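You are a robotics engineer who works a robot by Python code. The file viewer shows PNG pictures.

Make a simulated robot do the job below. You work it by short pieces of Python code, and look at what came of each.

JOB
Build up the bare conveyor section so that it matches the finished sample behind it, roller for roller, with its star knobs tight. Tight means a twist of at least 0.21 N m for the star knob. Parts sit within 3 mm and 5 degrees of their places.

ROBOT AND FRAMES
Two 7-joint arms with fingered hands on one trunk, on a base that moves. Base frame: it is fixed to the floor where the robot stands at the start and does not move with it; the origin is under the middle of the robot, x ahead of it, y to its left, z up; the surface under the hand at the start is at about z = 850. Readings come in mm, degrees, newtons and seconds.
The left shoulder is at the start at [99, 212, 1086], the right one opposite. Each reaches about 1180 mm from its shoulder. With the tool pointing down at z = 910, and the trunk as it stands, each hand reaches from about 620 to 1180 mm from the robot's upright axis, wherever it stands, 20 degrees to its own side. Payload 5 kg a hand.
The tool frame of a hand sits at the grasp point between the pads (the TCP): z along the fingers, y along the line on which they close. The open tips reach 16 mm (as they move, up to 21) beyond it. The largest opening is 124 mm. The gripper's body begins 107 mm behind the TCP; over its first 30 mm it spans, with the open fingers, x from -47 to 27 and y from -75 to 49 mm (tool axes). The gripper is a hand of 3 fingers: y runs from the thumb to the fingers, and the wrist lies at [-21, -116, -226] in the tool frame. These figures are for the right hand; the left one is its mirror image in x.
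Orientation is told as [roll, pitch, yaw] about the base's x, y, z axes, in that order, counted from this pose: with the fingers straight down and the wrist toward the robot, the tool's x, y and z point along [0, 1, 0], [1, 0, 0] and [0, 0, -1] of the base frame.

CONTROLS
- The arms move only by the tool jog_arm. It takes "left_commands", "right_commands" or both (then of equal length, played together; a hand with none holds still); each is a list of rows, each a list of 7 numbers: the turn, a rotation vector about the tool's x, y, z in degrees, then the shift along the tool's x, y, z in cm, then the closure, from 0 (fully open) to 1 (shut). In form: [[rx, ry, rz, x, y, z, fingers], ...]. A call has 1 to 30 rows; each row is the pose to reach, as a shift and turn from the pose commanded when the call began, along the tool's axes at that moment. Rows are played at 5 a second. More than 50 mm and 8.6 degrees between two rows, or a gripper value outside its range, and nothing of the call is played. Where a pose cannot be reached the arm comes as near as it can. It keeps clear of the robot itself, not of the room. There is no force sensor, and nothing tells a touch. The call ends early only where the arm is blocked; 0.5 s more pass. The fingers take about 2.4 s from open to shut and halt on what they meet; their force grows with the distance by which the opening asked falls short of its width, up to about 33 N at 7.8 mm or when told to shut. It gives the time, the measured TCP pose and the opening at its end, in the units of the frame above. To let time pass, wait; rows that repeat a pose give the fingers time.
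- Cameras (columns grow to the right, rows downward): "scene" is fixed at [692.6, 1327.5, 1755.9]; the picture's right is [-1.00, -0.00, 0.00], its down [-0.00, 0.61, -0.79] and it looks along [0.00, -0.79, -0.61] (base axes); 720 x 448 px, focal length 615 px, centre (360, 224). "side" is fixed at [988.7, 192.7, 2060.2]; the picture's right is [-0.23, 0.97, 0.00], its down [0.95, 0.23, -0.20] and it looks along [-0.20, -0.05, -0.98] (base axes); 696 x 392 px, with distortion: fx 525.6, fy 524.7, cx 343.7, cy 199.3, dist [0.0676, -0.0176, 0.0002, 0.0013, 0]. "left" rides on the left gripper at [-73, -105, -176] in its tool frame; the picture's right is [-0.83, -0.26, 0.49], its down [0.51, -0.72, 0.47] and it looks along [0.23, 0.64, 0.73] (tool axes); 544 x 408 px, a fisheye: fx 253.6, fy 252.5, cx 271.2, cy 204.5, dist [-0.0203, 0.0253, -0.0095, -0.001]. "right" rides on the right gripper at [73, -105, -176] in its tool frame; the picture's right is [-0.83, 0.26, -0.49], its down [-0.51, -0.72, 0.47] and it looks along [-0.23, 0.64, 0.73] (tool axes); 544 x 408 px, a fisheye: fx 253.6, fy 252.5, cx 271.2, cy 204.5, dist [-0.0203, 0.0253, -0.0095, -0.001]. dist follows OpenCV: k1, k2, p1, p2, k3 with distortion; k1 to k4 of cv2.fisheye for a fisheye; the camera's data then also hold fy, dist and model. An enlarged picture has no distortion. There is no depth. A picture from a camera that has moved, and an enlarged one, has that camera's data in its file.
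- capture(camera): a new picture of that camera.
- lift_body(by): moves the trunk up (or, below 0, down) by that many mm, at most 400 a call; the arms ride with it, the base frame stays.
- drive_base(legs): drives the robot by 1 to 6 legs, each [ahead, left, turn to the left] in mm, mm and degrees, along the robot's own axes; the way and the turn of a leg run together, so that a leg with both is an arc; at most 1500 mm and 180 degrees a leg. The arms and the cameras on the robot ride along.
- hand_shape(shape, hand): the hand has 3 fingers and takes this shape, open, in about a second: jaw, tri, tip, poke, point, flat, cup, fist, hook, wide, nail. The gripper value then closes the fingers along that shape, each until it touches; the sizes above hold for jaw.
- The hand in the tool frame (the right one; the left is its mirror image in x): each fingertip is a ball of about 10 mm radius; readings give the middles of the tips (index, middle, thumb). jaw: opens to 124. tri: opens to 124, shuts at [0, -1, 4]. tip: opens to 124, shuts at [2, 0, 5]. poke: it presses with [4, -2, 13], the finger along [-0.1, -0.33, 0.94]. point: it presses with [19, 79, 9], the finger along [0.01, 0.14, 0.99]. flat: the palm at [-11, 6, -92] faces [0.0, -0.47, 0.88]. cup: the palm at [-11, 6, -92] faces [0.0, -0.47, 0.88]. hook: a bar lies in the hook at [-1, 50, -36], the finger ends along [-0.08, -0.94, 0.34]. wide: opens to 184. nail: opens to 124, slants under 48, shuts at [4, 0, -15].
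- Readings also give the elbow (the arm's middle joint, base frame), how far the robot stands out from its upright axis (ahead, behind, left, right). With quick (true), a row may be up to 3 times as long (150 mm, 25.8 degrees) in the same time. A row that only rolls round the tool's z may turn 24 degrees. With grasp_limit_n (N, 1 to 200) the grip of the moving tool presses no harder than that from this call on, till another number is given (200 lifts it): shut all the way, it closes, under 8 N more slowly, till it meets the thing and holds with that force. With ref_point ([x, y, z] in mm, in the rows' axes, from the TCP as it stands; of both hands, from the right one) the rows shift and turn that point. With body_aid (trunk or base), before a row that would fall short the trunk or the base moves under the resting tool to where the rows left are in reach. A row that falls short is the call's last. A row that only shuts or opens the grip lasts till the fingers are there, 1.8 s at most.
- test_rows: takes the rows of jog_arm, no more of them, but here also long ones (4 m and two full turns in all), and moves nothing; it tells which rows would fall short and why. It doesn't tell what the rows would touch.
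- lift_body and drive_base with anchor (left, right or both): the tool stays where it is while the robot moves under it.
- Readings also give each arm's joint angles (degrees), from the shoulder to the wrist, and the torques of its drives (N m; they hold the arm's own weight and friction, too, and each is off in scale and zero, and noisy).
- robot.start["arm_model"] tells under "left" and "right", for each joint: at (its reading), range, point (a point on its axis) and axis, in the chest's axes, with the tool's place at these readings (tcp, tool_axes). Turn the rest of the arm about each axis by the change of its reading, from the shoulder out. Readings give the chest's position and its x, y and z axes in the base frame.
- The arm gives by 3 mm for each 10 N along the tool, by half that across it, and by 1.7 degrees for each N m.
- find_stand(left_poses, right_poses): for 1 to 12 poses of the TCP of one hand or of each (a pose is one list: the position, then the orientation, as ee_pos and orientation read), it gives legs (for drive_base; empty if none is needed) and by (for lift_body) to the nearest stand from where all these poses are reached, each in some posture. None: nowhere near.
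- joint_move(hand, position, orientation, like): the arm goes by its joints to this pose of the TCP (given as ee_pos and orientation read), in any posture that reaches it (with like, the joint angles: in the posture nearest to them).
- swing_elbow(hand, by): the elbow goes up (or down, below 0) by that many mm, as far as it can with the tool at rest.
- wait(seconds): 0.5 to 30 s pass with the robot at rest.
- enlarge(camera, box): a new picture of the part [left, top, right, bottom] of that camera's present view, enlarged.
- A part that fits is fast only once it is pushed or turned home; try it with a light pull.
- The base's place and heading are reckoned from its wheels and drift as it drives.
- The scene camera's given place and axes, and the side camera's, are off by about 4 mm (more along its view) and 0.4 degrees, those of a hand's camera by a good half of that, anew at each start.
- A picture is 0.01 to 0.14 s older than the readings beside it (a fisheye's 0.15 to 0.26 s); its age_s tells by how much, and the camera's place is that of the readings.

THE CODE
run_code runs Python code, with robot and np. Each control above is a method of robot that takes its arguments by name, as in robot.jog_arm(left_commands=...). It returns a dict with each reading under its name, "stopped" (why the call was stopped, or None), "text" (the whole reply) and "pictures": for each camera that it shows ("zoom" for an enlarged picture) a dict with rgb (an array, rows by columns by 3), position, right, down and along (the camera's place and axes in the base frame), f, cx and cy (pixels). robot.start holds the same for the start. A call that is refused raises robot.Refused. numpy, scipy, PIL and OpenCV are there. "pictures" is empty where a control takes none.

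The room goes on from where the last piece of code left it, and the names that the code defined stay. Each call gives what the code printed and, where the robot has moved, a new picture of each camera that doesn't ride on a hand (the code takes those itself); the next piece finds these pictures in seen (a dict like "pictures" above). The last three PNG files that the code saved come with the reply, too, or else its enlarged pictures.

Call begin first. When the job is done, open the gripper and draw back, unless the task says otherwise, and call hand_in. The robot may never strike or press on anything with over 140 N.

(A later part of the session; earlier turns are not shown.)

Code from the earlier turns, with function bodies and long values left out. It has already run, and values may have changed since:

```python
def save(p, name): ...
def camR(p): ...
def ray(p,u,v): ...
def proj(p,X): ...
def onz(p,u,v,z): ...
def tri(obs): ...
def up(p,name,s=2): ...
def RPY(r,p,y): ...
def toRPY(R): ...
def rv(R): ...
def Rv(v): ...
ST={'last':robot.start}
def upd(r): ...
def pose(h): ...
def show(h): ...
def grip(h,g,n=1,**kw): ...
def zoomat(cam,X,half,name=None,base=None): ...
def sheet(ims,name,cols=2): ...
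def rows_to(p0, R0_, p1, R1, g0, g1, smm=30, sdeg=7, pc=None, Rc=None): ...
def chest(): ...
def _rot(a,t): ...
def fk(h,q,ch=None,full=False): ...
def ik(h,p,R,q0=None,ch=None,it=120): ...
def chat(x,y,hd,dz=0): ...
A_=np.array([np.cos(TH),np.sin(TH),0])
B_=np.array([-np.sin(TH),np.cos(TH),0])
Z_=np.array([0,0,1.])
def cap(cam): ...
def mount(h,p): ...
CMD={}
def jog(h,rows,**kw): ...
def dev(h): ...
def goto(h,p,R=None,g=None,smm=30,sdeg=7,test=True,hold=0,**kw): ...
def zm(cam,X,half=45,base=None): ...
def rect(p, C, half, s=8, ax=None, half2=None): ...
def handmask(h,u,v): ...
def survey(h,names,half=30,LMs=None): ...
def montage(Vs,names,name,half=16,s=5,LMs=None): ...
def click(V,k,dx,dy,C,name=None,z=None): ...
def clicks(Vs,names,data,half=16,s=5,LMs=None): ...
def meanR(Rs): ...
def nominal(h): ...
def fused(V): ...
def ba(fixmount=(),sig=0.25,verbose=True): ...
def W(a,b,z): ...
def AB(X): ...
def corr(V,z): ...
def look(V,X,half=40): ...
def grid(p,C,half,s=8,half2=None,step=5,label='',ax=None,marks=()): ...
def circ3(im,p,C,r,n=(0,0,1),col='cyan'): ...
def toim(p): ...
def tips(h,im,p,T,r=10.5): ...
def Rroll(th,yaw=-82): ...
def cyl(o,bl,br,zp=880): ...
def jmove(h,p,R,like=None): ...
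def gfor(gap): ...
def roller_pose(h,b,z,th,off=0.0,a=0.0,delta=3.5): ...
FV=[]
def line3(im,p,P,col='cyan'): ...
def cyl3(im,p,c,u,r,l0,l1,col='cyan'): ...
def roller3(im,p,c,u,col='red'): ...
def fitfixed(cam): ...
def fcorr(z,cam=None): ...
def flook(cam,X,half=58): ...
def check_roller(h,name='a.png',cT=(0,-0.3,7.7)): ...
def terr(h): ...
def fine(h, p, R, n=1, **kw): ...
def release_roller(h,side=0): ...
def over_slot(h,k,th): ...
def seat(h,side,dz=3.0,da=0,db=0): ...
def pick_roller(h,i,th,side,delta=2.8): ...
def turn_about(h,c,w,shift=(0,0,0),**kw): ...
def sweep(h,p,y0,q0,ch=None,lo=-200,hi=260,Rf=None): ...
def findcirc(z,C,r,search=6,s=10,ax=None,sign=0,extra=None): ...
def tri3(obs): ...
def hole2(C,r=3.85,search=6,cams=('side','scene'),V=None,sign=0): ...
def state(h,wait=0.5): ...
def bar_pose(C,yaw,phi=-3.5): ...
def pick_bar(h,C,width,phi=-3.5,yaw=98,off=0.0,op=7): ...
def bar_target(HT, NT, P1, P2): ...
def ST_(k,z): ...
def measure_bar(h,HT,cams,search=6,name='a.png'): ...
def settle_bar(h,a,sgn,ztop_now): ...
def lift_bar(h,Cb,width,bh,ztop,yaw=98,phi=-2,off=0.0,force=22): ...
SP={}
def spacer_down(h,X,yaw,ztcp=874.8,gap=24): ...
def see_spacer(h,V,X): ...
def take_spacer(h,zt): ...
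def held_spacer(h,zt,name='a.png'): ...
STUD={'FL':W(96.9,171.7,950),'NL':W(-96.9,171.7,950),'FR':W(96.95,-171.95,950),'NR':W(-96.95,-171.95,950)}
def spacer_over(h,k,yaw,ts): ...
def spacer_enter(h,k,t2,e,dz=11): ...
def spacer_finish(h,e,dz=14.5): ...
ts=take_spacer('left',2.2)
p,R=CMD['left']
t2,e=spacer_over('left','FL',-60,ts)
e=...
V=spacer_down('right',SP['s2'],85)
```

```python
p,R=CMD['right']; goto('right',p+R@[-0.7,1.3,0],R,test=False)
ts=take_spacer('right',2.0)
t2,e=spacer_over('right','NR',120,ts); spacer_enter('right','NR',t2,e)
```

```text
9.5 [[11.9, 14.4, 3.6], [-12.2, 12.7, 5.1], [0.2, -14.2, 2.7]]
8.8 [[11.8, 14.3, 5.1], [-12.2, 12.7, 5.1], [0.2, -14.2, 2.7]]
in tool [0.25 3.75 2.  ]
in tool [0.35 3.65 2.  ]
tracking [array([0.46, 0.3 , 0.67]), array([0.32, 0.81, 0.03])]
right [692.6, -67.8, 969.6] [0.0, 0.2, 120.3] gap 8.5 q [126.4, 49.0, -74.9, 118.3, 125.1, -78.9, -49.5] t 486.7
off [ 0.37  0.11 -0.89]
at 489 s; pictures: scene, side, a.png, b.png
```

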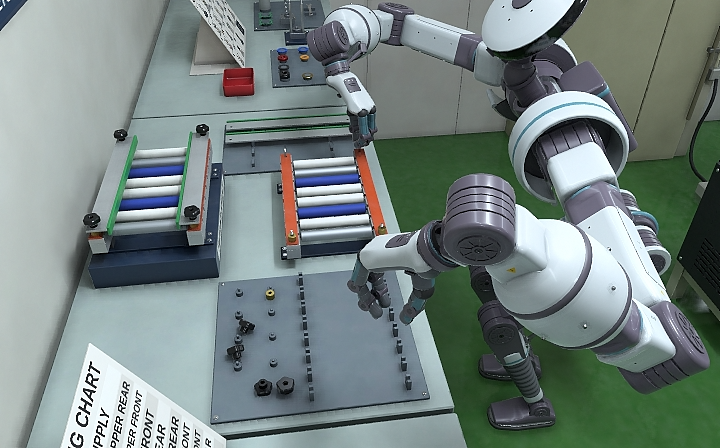

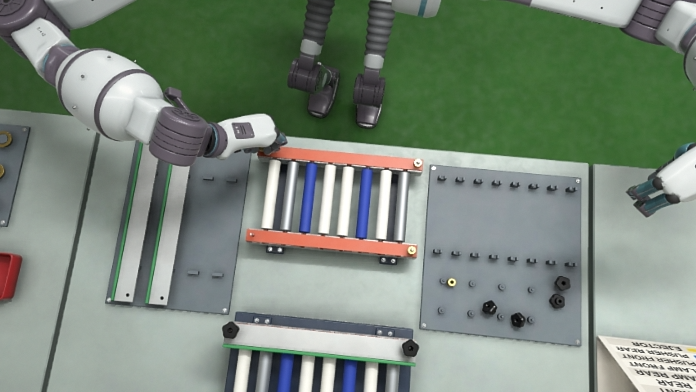

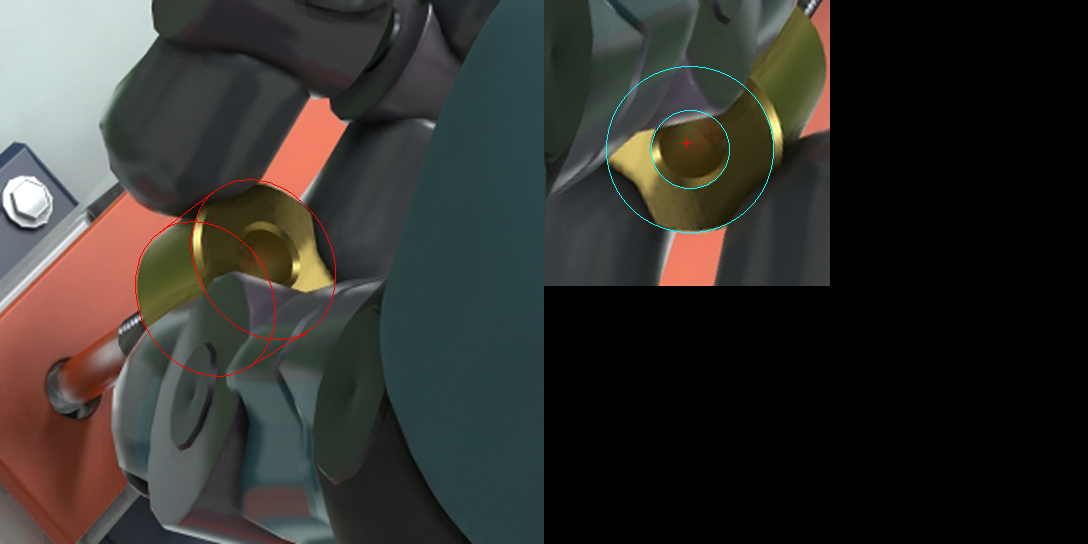

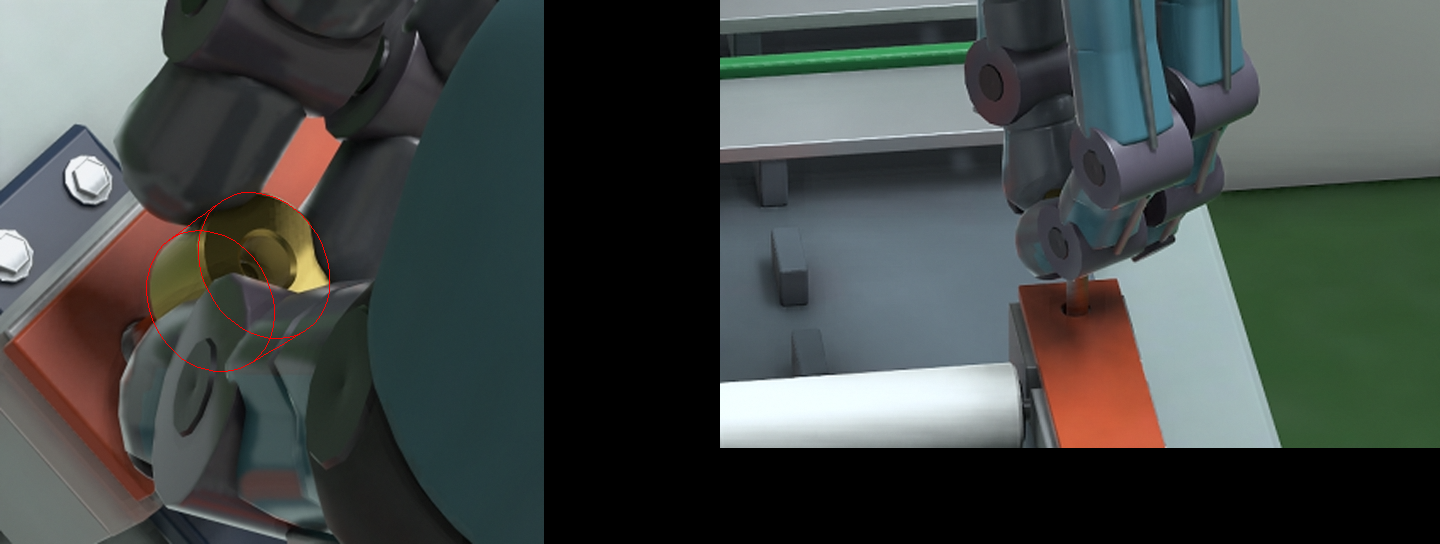

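```python
spacer_finish('right',e,14)
goto('right',W(60,100,1010),[0,0,50])
V=spacer_down('right',SP['s1'],26); Y=see_spacer('right',V,SP['s1']); show('right')
```

```text
off [-0.16 -0.48 -0.27]
down: off [-0.15  0.42 -0.6 ] 24.5 [[12.2, 22.0, 4.7], [-12.2, 21.8, 4.2], [0.2, -22.8, 3.4]]
spacer in tool [-0.44  2.95  1.47]
seen [151.33 273.61 872.73] in tool [0.57 2.91 1.47]
right [871.9, 409.0, 874.5] [-0.3, 0.0, 26.1] gap 24.5 q [130.8, -9.1, -92.9, 77.3, 61.4, -70.6, 66.9] t 501.8
at 502 s; pictures: scene, side, a.png
```

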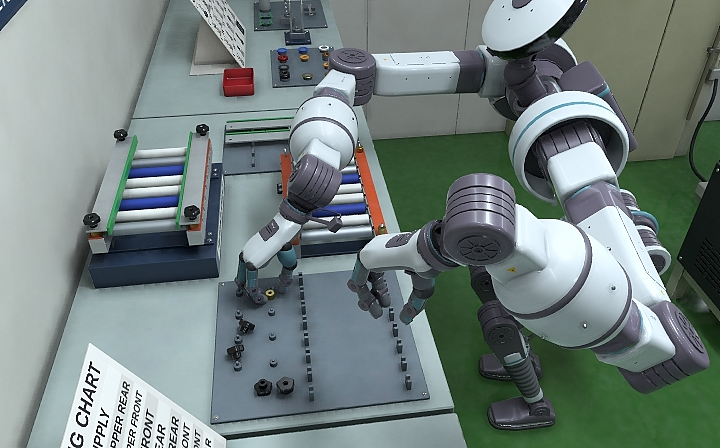

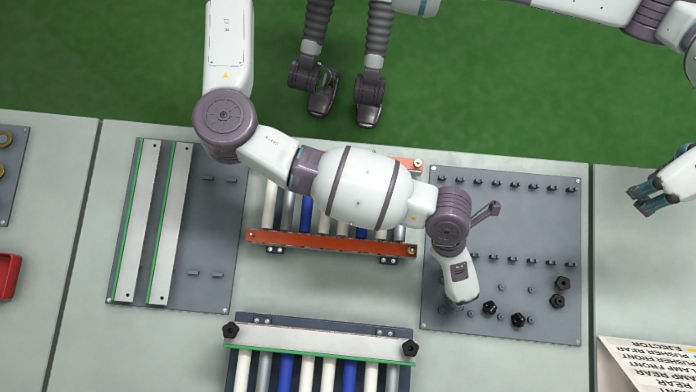

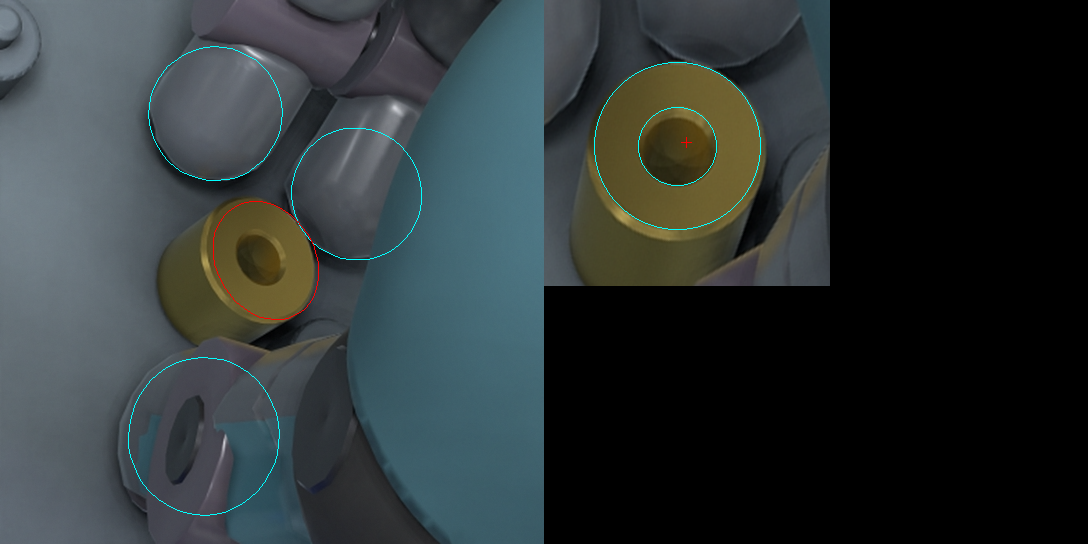

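```python
ts=take_spacer('right',1.6)
t2,e=spacer_over('right','FR',50,ts); spacer_enter('right','FR',t2,e)
```

```text
9.4 [[12.3, 13.4, 4.7], [-11.6, 10.9, 4.3], [-0.3, -14.6, 2.8]]
9.3 [[12.3, 13.4, 4.7], [-11.6, 10.9, 4.3], [-0.3, -14.6, 2.8]]
in tool [0.95 1.95 1.6 ]
in tool [0.85 2.05 1.6 ]
tracking [array([ 0.12, -0.24,  0.23]), array([ 0.23, -0.49,  0.5 ])]
right [881.3, -40.0, 970.0] [-0.1, 0.2, 50.1] gap 9.1 q [129.5, 44.6, -80.1, 109.3, 86.0, -65.4, 16.8] t 513.8
off [ 0.36  0.92 -0.18]
at 516 s; pictures: scene, side, a.png, b.png
```

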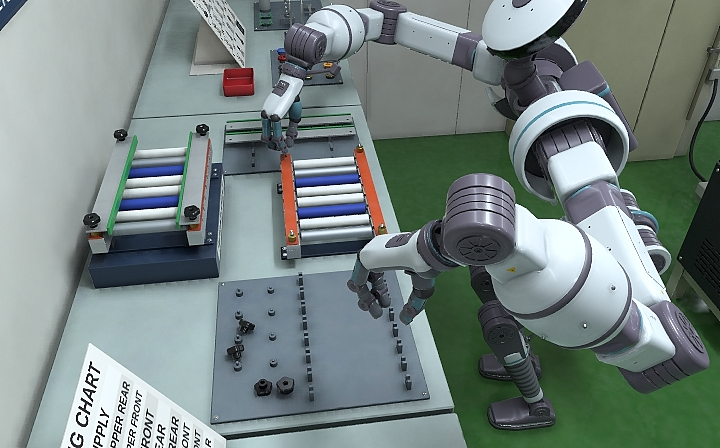

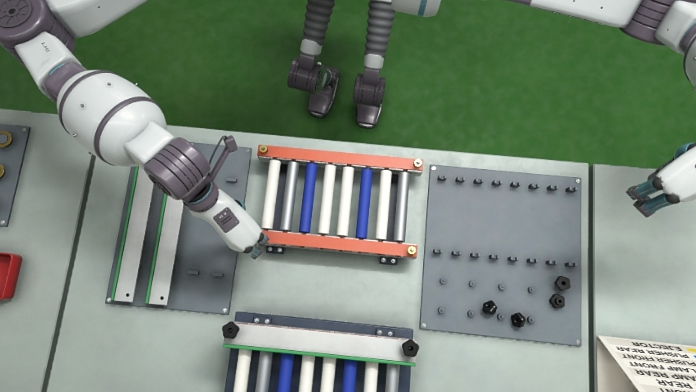

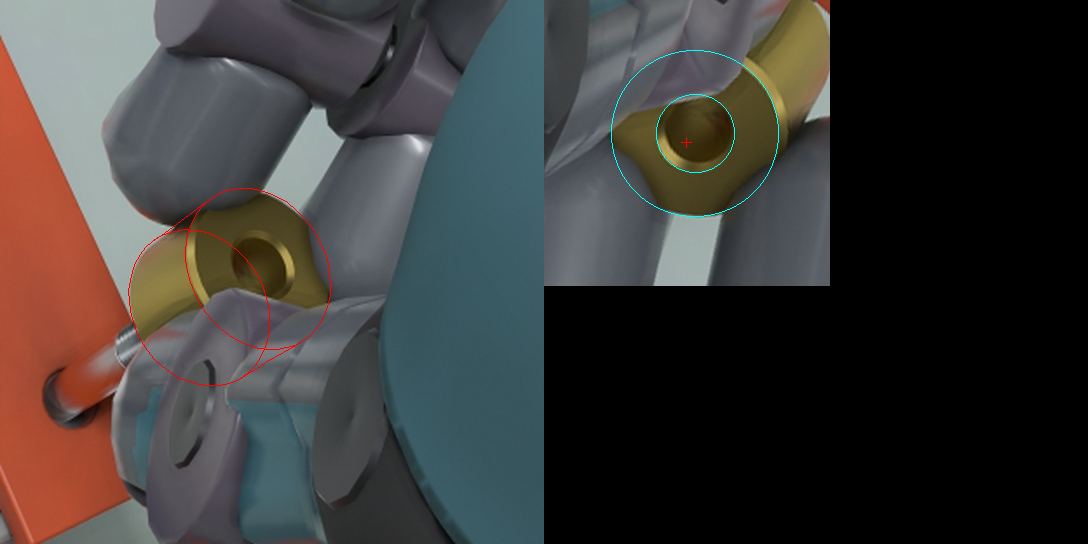

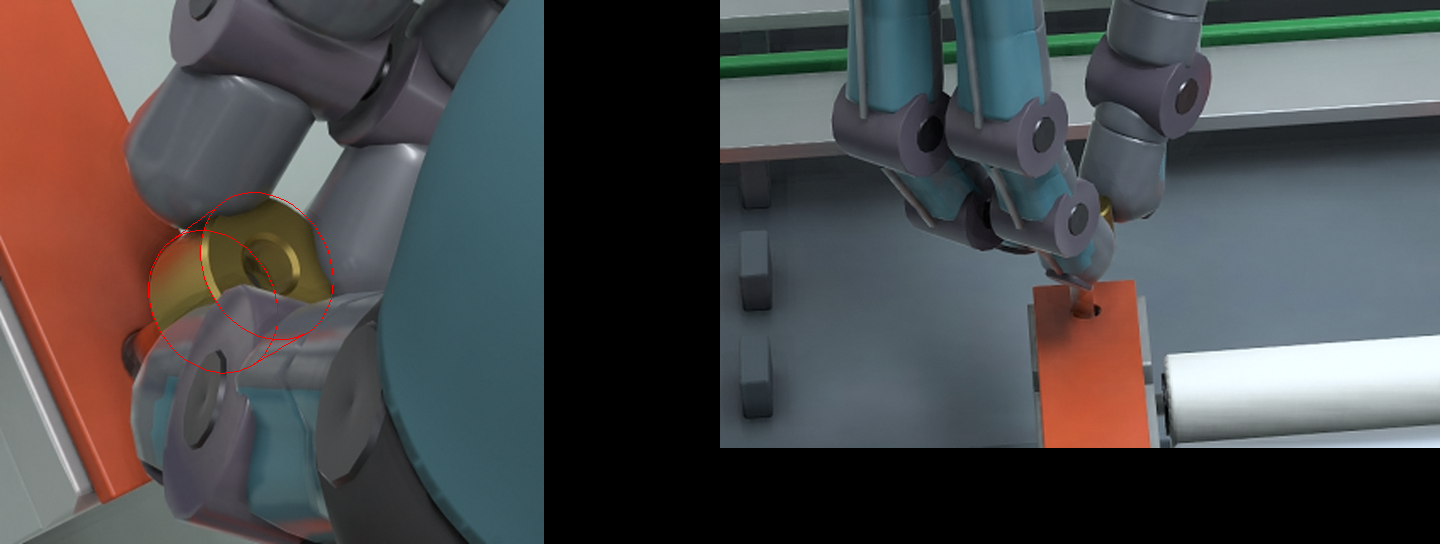

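```python
spacer_finish('right',e,14)
goto('right',W(75,-370,1000),[0,0,98])
ims=[]
for k in('FL','FR','NL','NR'):
    C=STUD[k].copy(); C[2]=939; X,e_,I,o=hole2(C,r=8.3,search=3); print(k,AB(X),e_); ims+=I
sheet(ims,'b.png',4)
V,O=lift_bar('right',W(74.85,-369.6,877.2),46,-359.7,879.1,force=25)
```

```text
off [ 0.56  0.81 -0.34]
FL [ 96.98 172.   938.65] [0.07 0.07]
FR [  96.32 -172.2   938.46] [0.02 0.02]
NL [-97.34 172.01 938.48] [0.03 0.03]
NR [ -97.12 -172.27  938.16] [0.07 0.07]
down: off [-0.01  0.91  0.43] 52.2 [[13.3, 36.0, 4.9], [-11.3, 36.0, 4.8], [0.2, -36.7, 3.1]]
[array([  61.51, -332.73,  877.21]), array([  86.11, -332.63,  877.38]), array([  74.94, -405.39,  876.77])]
40.8 [[12.7, 28.6, 4.3], [-12.5, 28.5, 3.5], [0.0, -32.8, 3.5]]
39.9 [[13.0, 28.4, 4.8], [-12.7, 27.6, 5.0], [0.0, -32.8, 3.5]]
[ 247.03 -361.66  902.34] [0.31 0.2  0.48] [array([ 246.8, -360.8,  904.1]), array([ 246.6, -358.1,  904.1]), array([ 245.2, -363. ,  904.1])]
[ -96.87 -360.5   906.1 ] [0.11 0.22 0.25] [array([ -97.5, -361.1,  904.1]), array([ -97.5, -364.5,  904.1]), array([ -97.7, -359.2,  904.1])]
at 532 s; pictures: scene, side, b.png, a.png
```

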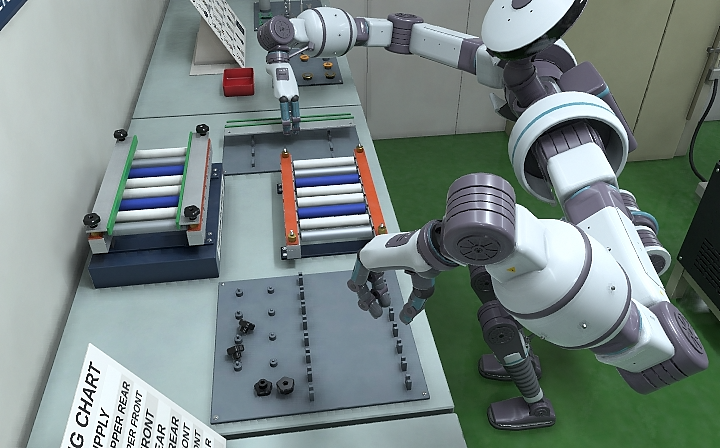

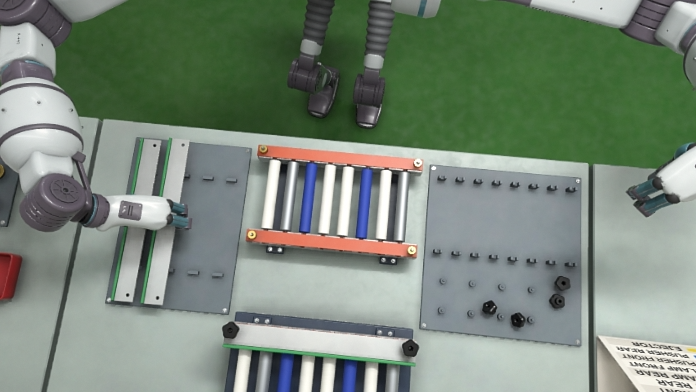

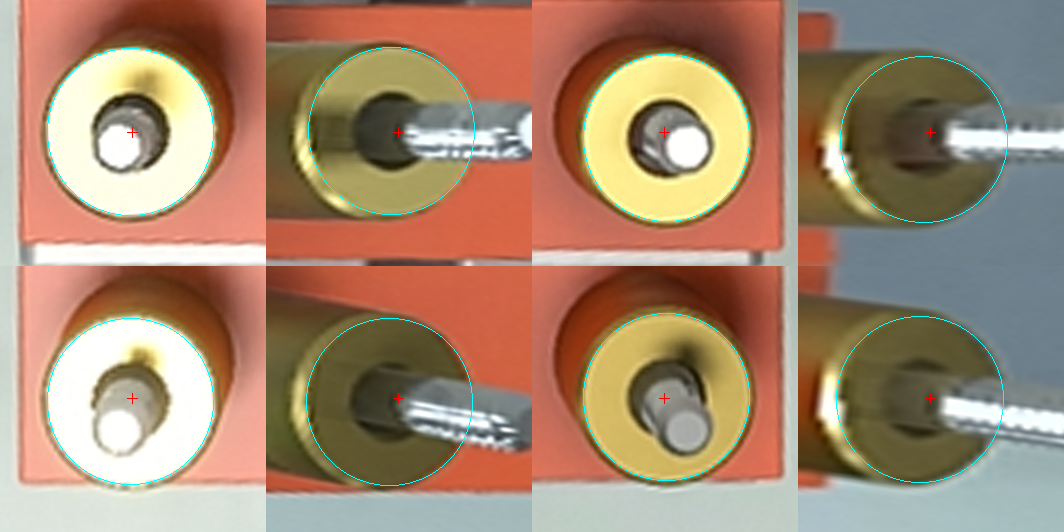

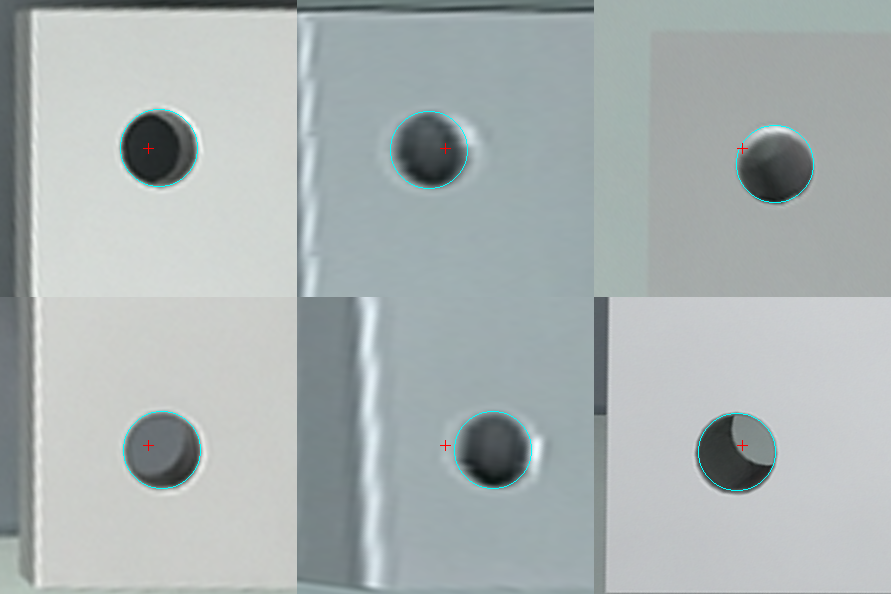

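```python
T=V['T']; HX=[tri3(o)[0] for o in O]; HT=[T[1].T@(X-T[0]) for X in HX]; NT=T[1].T@Z_; print(HT)
goto('right',CMD['right'][0]+[0,0,105],None,smm=20)
goto('right',W(20,-250,1010),None,smm=20)
p,R=bar_target(HT,NT,STUD['FR']+[0,0,13],STUD['FL']+[0,0,13]); print(toRPY(R),AB(p))
goto('right',W(40,-120,1010),R,smm=20,sdeg=5); goto('right',[p[0],p[1],1005],R,smm=20); e,w=fine('right',p,R,smm=12); show('right')
V,out=measure_bar('right',HT,('side','scene','right'),search=8)
```

```text
[array([-172.21,    8.16,    3.72]), array([171.69,   9.31,  -0.07])]
[-0.64 -1.95  8.2 ] [ 88.13   0.13 964.53]
right [850.1, 132.7, 964.2] [-0.7, -1.7, 8.3] gap 39.2 q [136.7, 20.7, -88.3, 110.9, 62.5, -86.9, 82.7] t 543.7
pred [  97.66 -170.34  962.8 ] seen [  95.05 -170.76  960.58] [2.54 5.53 3.42] [array([  97.56, -171.54,  962.8 ]), array([  89.96, -162.84,  962.8 ]), array([  97.66, -170.04,  962.8 ])]
pred [ 97.04 173.58 962.61] seen [ 96.6  172.32 963.12] [0.41 0.2  0.34] [array([ 96.44, 171.98, 962.61]), array([ 96.64, 171.98, 962.61]), array([ 97.14, 172.98, 962.61])]
at 544 s; pictures: scene, side, a.png
```

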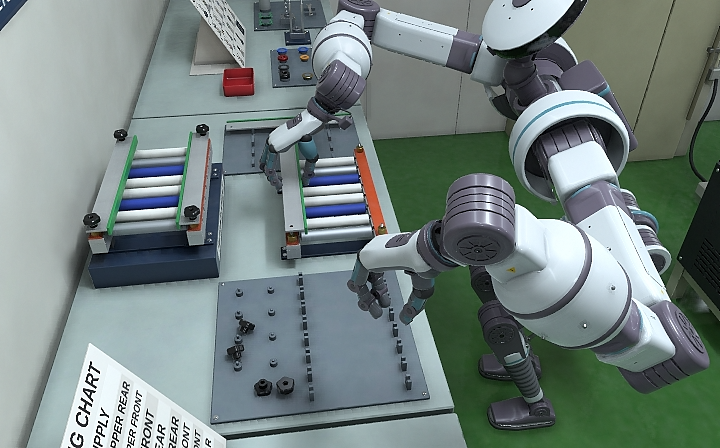

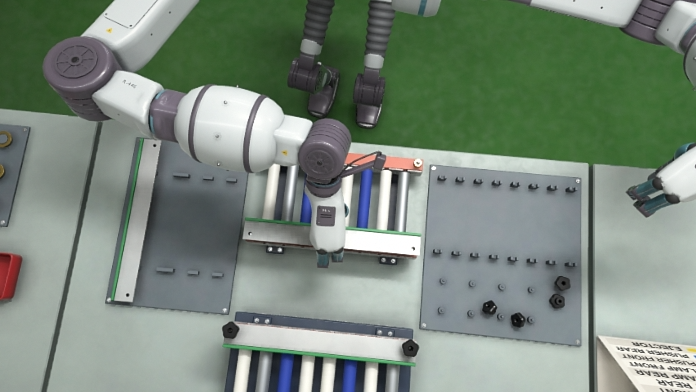

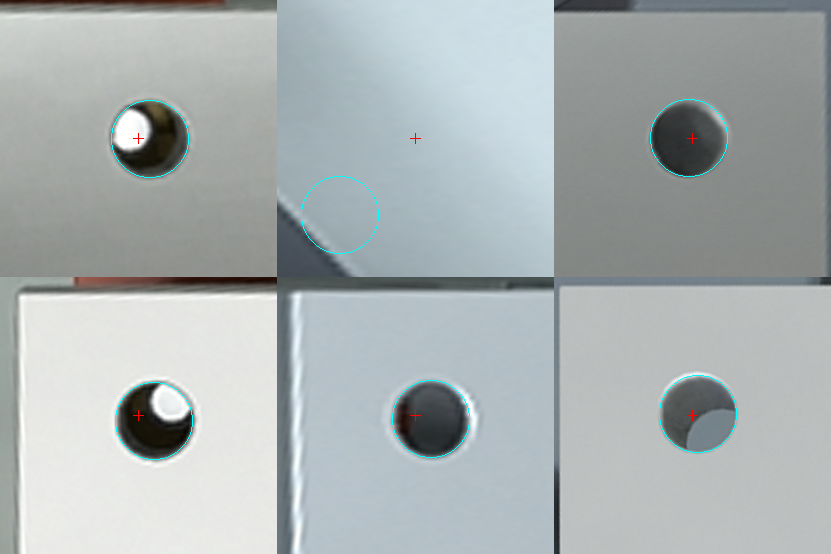

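```python
turn_about('right',W(97,0,963),[0,0,-0.17],-0.1*A_-0.3*B_-6.5*Z_,test=False,smm=3)
upd(robot.wait(seconds=0.5)); ims=[]; D={}
for k in('FL','FR'):
    X,e,I,o=hole2(STUD[k]+[0,0,6.5],cams=('side',),search=3); D[k]=AB(X)-AB(STUD[k]); ims+=I
print(D)
m=(D['FL']+D['FR'])/2; yw=np.degrees((D['FL'][0]-D['FR'][0])/343.7)
if np.abs([D['FL'][:2],D['FR'][:2]]).max()>0.45: turn_about('right',W(97,0,956),[0,0,yw],-m[0]*A_-m[1]*B_,test=False)
e0=terr('right')[0]; p,R=CMD['right']; goto('right',p-[0,0,10],R,smm=2,hold=1); print(terr('right')[0]-e0)
V=state('right'); ims=[toim(look(V,STUD[k]-[0,0,3],20)) for k in('FL','FR')]
sheet(ims,'a.png',2)
```

```text
{'FL': array([-0.7, -1.2,  6.5]), 'FR': array([ 0.2, -0.7,  6.5])}
[0.44 0.45 0.16]
at 549 s; pictures: scene, side, a.png
```

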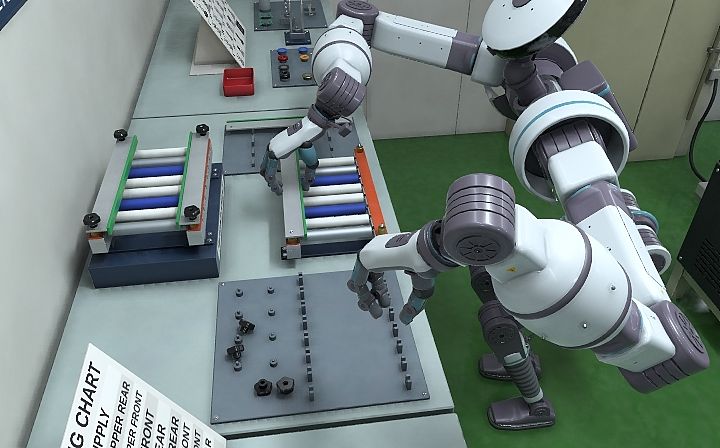

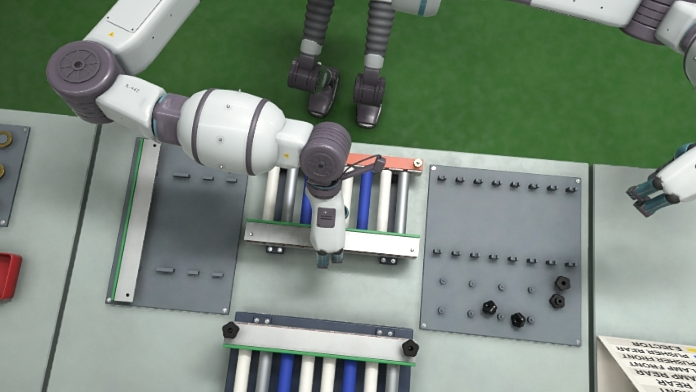

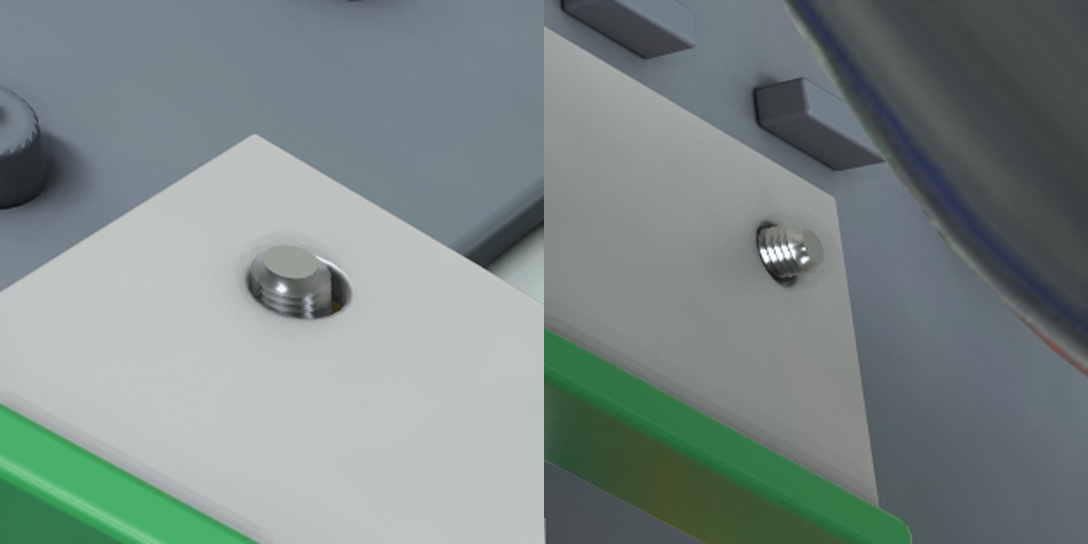

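```python
def release_rail(h,dz=3.0):
    p,R=CMD[h]; goto(h,p-[0,0,dz],R,smm=2,hold=1,test=False)
    p,R=CMD[h]; grip(h,gfor(44),1); grip(h,gfor(49),1); grip(h,gfor(58),2)
    goto(h,p+[0,0,30],R,smm=8); goto(h,[p[0],p[1],1020],R)
release_rail('right')
goto('right',W(75,-300,1020),[0,0,53]); goto('right',W(75,-445,1000),[0,0,98])
ims=[]
for k in('FL','FR'):
    X,e,I,o=hole2(STUD[k]-[0,0,7],search=3); print(k,AB(X),e); ims+=[toim(flook('scene',STUD[k]-[0,0,15],35))]
sheet(ims,'b.png',2)
V,O=lift_bar('right',W(74.8,-444.7,877.1),46,-434.8,879.1,force=25)
```

```text
FL [ 96.21 171.8  944.73] [0. 0.]
FR [  96.22 -172.24  944.08] [0.04 0.04]
down: off [0.98 0.48 0.05] 53.2 [[11.9, 36.1, 4.6], [-12.0, 36.0, 4.8], [-0.6, -37.2, 3.8]]
[array([  64.23, -408.16,  877.43]), array([  88.13, -408.35,  877.29]), array([  76.44, -481.5 ,  875.69])]
39.3 [[13.0, 29.4, 5.2], [-13.4, 30.0, 5.4], [-0.1, -30.1, 3.0]]
39.5 [[13.0, 29.4, 5.2], [-13.4, 30.0, 5.4], [-0.1, -30.1, 3.0]]
[ 246.86 -434.55  906.08] [0.19 0.38 0.52] [array([ 246.7, -435.3,  904.1]), array([ 247. , -437.6,  904.1]), array([ 250.5, -433.1,  904.1])]
[ -96.96 -433.14  904.49] [0.3  0.22 0.32] [array([ -97.2, -433.6,  904.1]), array([ -97.2, -433.6,  904.1]), array([ -96.9, -432.7,  904.1])]
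at 569 s; pictures: scene, side, b.png, a.png
```

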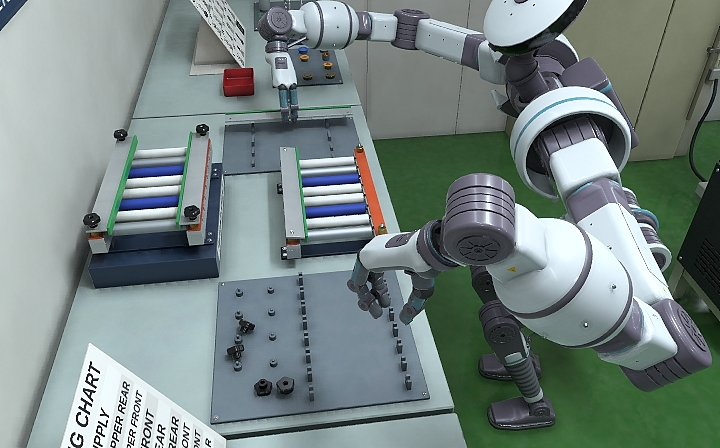

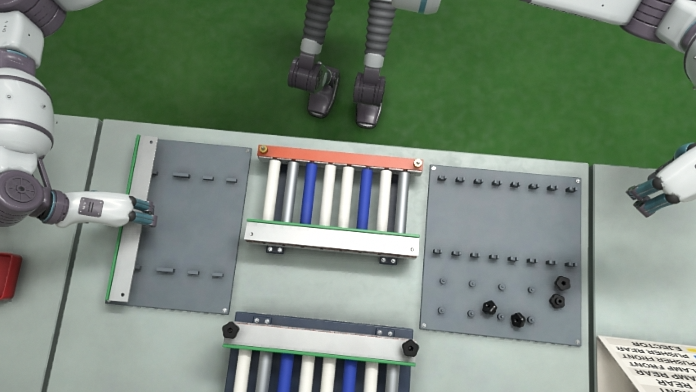

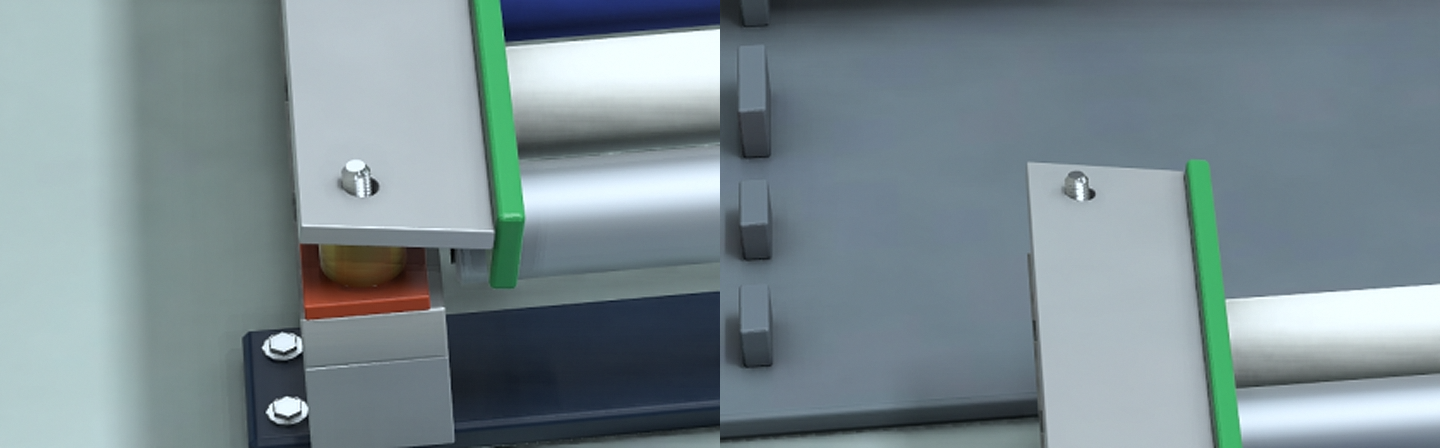

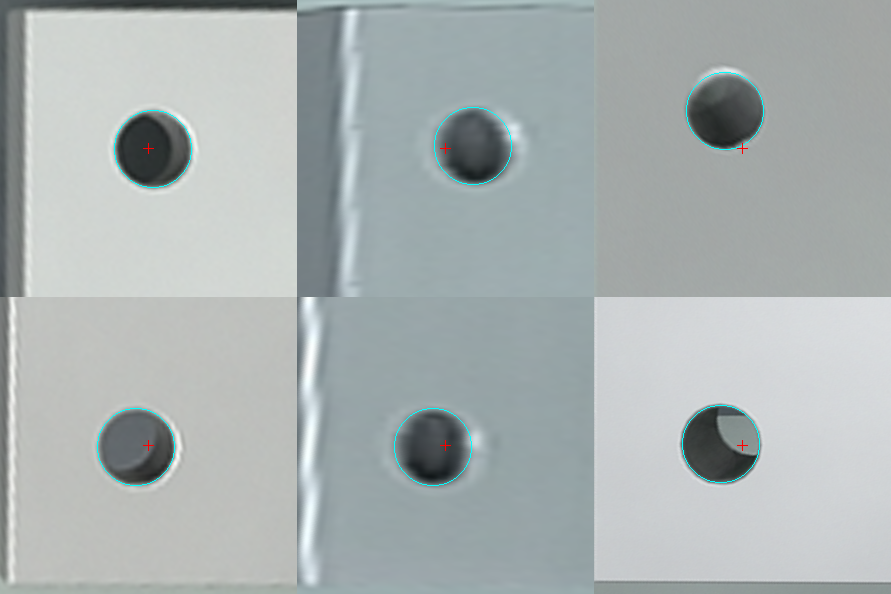

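```python
T=V['T']; HX=[tri3(o)[0] for o in O]; HT=[T[1].T@(X-T[0]) for X in HX]; NT=T[1].T@Z_; print(HT)
goto('right',CMD['right'][0]+[0,0,105],None,smm=20)
goto('right',W(0,-250,1010),None,smm=20)
p,R=bar_target(HT,NT,STUD['NL']+[0,0,13],STUD['NR']+[0,0,13]); print(toRPY(R),AB(p))
goto('right',W(-60,-100,1010),R,smm=20,sdeg=5); goto('right',[p[0],p[1],1000],R,smm=20)
if ST['last']['right_elbow'][2]<1270: upd(robot.swing_elbow(hand='right',by=1290-ST['last']['right_elbow'][2]))
e,w=fine('right',p,R,smm=12); show('right')
def near_measure(zh):
    V=state('right'); ims=[]
    XL,e,I,o=hole2(ST_('NL',zh),cams=('side','scene'),search=7); print('NL',AB(XL),e); ims+=I
    z=look(V,ST_('NR',zh-12),30); XR,I=findcirc(z,ST_('NR',zh),3.85,7); ims+=[I]
    Sp=W(-97.12,-172.27,938.3); Y,I=findcirc(z,Sp,8.6,3); ims+=[I,grid(z,Sp,14,10)]; print('NR raw',AB(XR),'spacer err',AB(Y)-AB(Sp),'cam',AB(z['position']))
    sheet(ims,'a.png',5); save(z,'b.png'); return V,XL,XR,z
V,XL,XR,z=near_measure(963)
```

```text
[array([-170.92,   10.97,    1.04]), array([172.91,  10.73,   1.74])]
[   0.12   -2.   -172.05] [-86.03   0.87 964.01]
right [676.8, 108.2, 964.2] [0.1, -2.0, -172.1] gap 37.6 q [146.0, 12.6, -101.7, 97.2, 145.8, -93.3, -108.7] t 583.0
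NL [-97.97 172.26 962.78] [0.04 0.04]
NR raw [ -94.64 -171.32  963.  ] spacer err [2.95 2.95 0.  ] cam [  27.84  -73.58 1137.12]
at 584 s; pictures: scene, side, a.png, b.png
```

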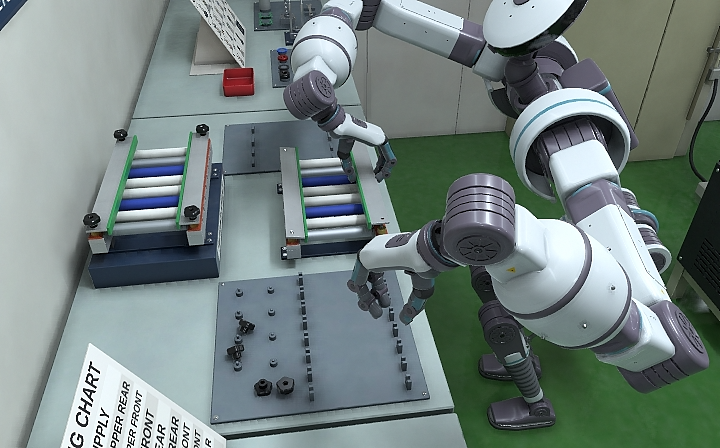

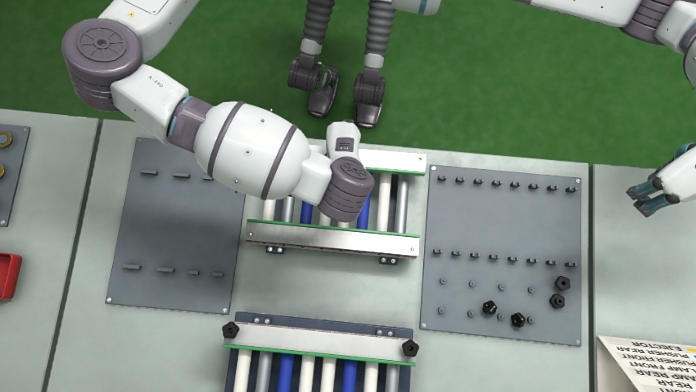

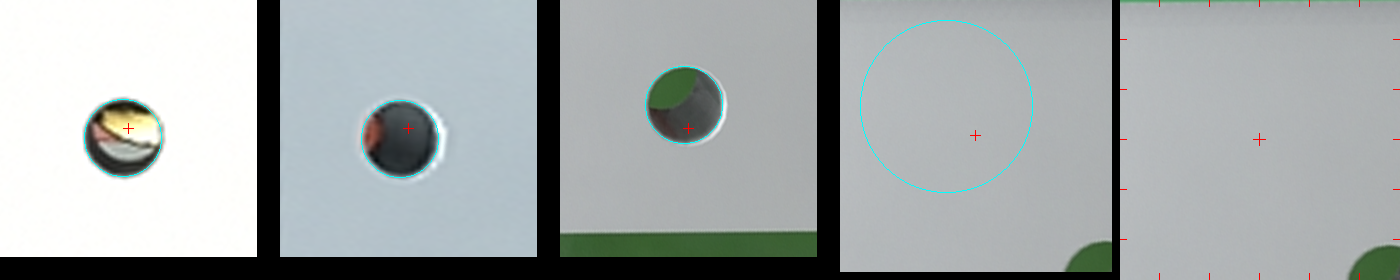

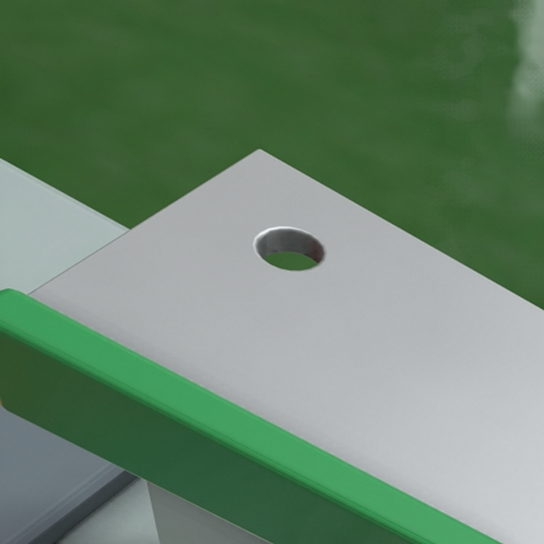

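```python
zs_=fcorr(FV[0]['z']['o1n']); Sc,I0=findcirc(zs_,W(-108,-232,858.8),4.6,8); print('screw',AB(Sc))
turn_about('right',W(-97,0,963),[0,0,-0.39],-0.1*A_-0.5*B_-6.5*Z_,test=False,smm=3)
def near_measure(zh):
    V=state('right'); ims=[]
    XL,e,I,o=hole2(ST_('NL',zh),cams=('side','scene'),search=5); print('NL',AB(XL),e); ims+=I
    z=look(V,ST_('NR',zh-12),30); XR,I=findcirc(z,ST_('NR',zh),3.85,5); ims+=[I]
    z2=look(V,Sc,25); Y,I=findcirc(z2,Sc,4.6,3); ims+=[I,I0]; print('NR raw',AB(XR),'screw err',AB(Y)-AB(Sc),'cam',AB(z['position']))
    z3=look(V,XL,20); Y,I=findcirc(z3,XL,3.85,4); print('NL err',AB(Y)-AB(XL)); ims+=[I]
    sheet(ims,'a.png',3); return V,XL,XR,z
V,XL,XR,z=near_measure(956.5)
```

```text
screw [-111.25 -224.05  858.8 ]
NL [-97.96 172.29 956.85] [0.01 0.01]
NR raw [ -95.14 -171.32  956.5 ] screw err [-0.55 -0.35  0.  ] cam [  27.6   -73.31 1130.99]
NL err [0.3 0.2 0. ]
at 585 s; pictures: scene, side, a.png
```

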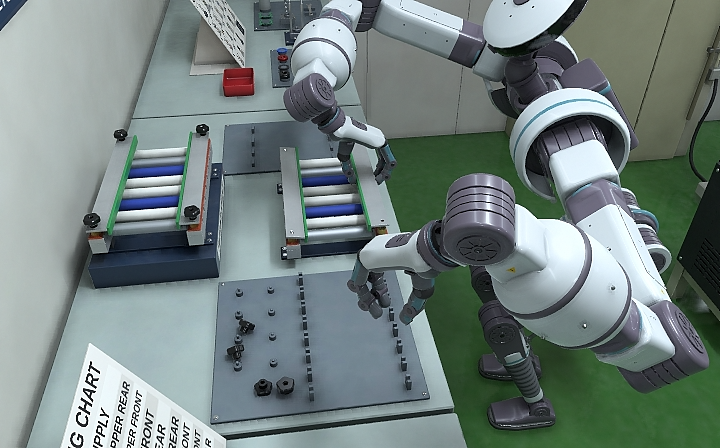

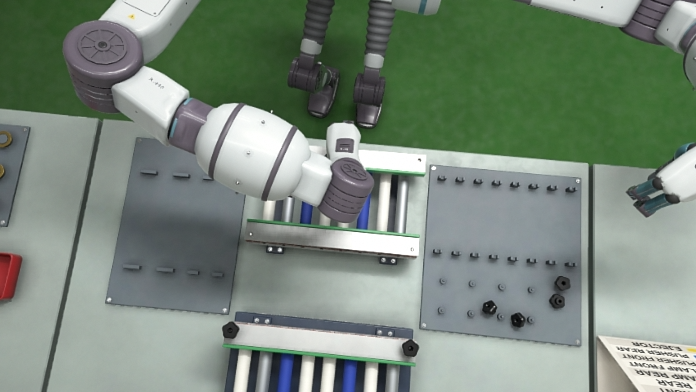

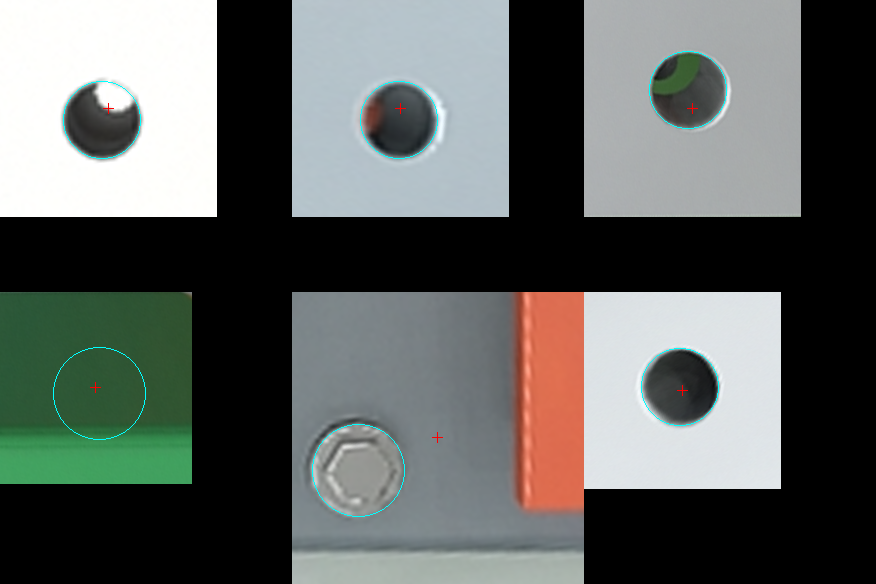

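```python
turn_about('right',W(-97,0,956.5),[0,0,-0.45],-0.35*A_-0.6*B_,test=False,smm=3)
def near_measure(zh):
    V=state('right'); ims=[]
    XL,e,I,o=hole2(ST_('NL',zh),cams=('side','scene'),search=5); print('NL',AB(XL),e); ims+=I
    z=look(V,ST_('NR',zh-3),20); XR,I=findcirc(z,ST_('NR',zh),3.85,5); ims+=[I,grid(z,STUD['NR'],8,14,step=1,marks=[(0,0,1.9)])]
    print('NR raw',AB(XR))
    z3=look(V,XL,20); Y,I=findcirc(z3,XL,3.85,4); print('NL err',AB(Y)-AB(XL)); ims+=[I]
    sheet(ims,'a.png',5); return V,XL,XR,z
V,XL,XR,z=near_measure(956.5)
```

```text
NL [-96.59 171.27 956.2 ] [0.04 0.04]
NR raw [ -96.94 -172.22  956.5 ]
NL err [1.1 0.2 0. ]
at 586 s; pictures: scene, side, a.png
```

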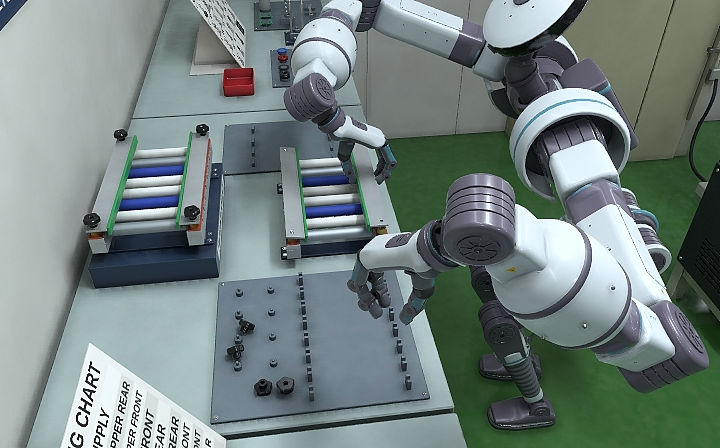

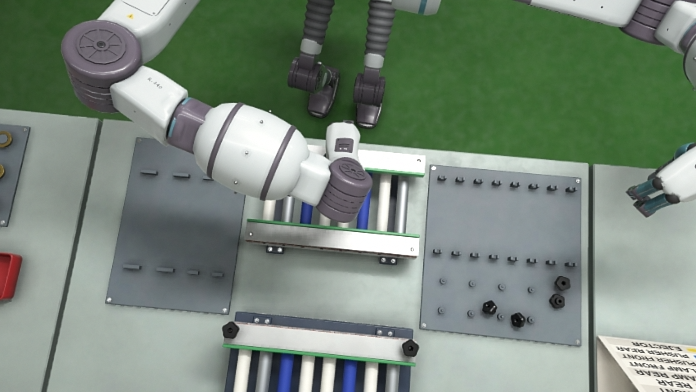

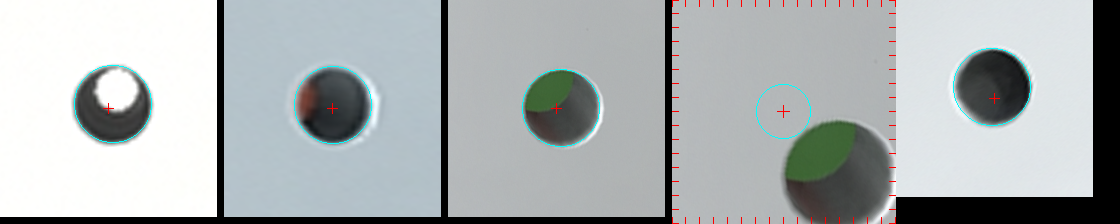

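```python
e0=terr('right')[0]; p,R=CMD['right']; goto('right',p-[0,0,10]+0.35*B_+0.1*A_,R,smm=2,hold=1); print(terr('right')[0]-e0)
V=state('right'); ims=[toim(look(V,STUD[k]-[0,0,3],20)) for k in('NL','NR')]
sheet(ims,'a.png',2)
```

```text
[-0.53 -0.33  0.54]
at 589 s; pictures: scene, side, a.png
```

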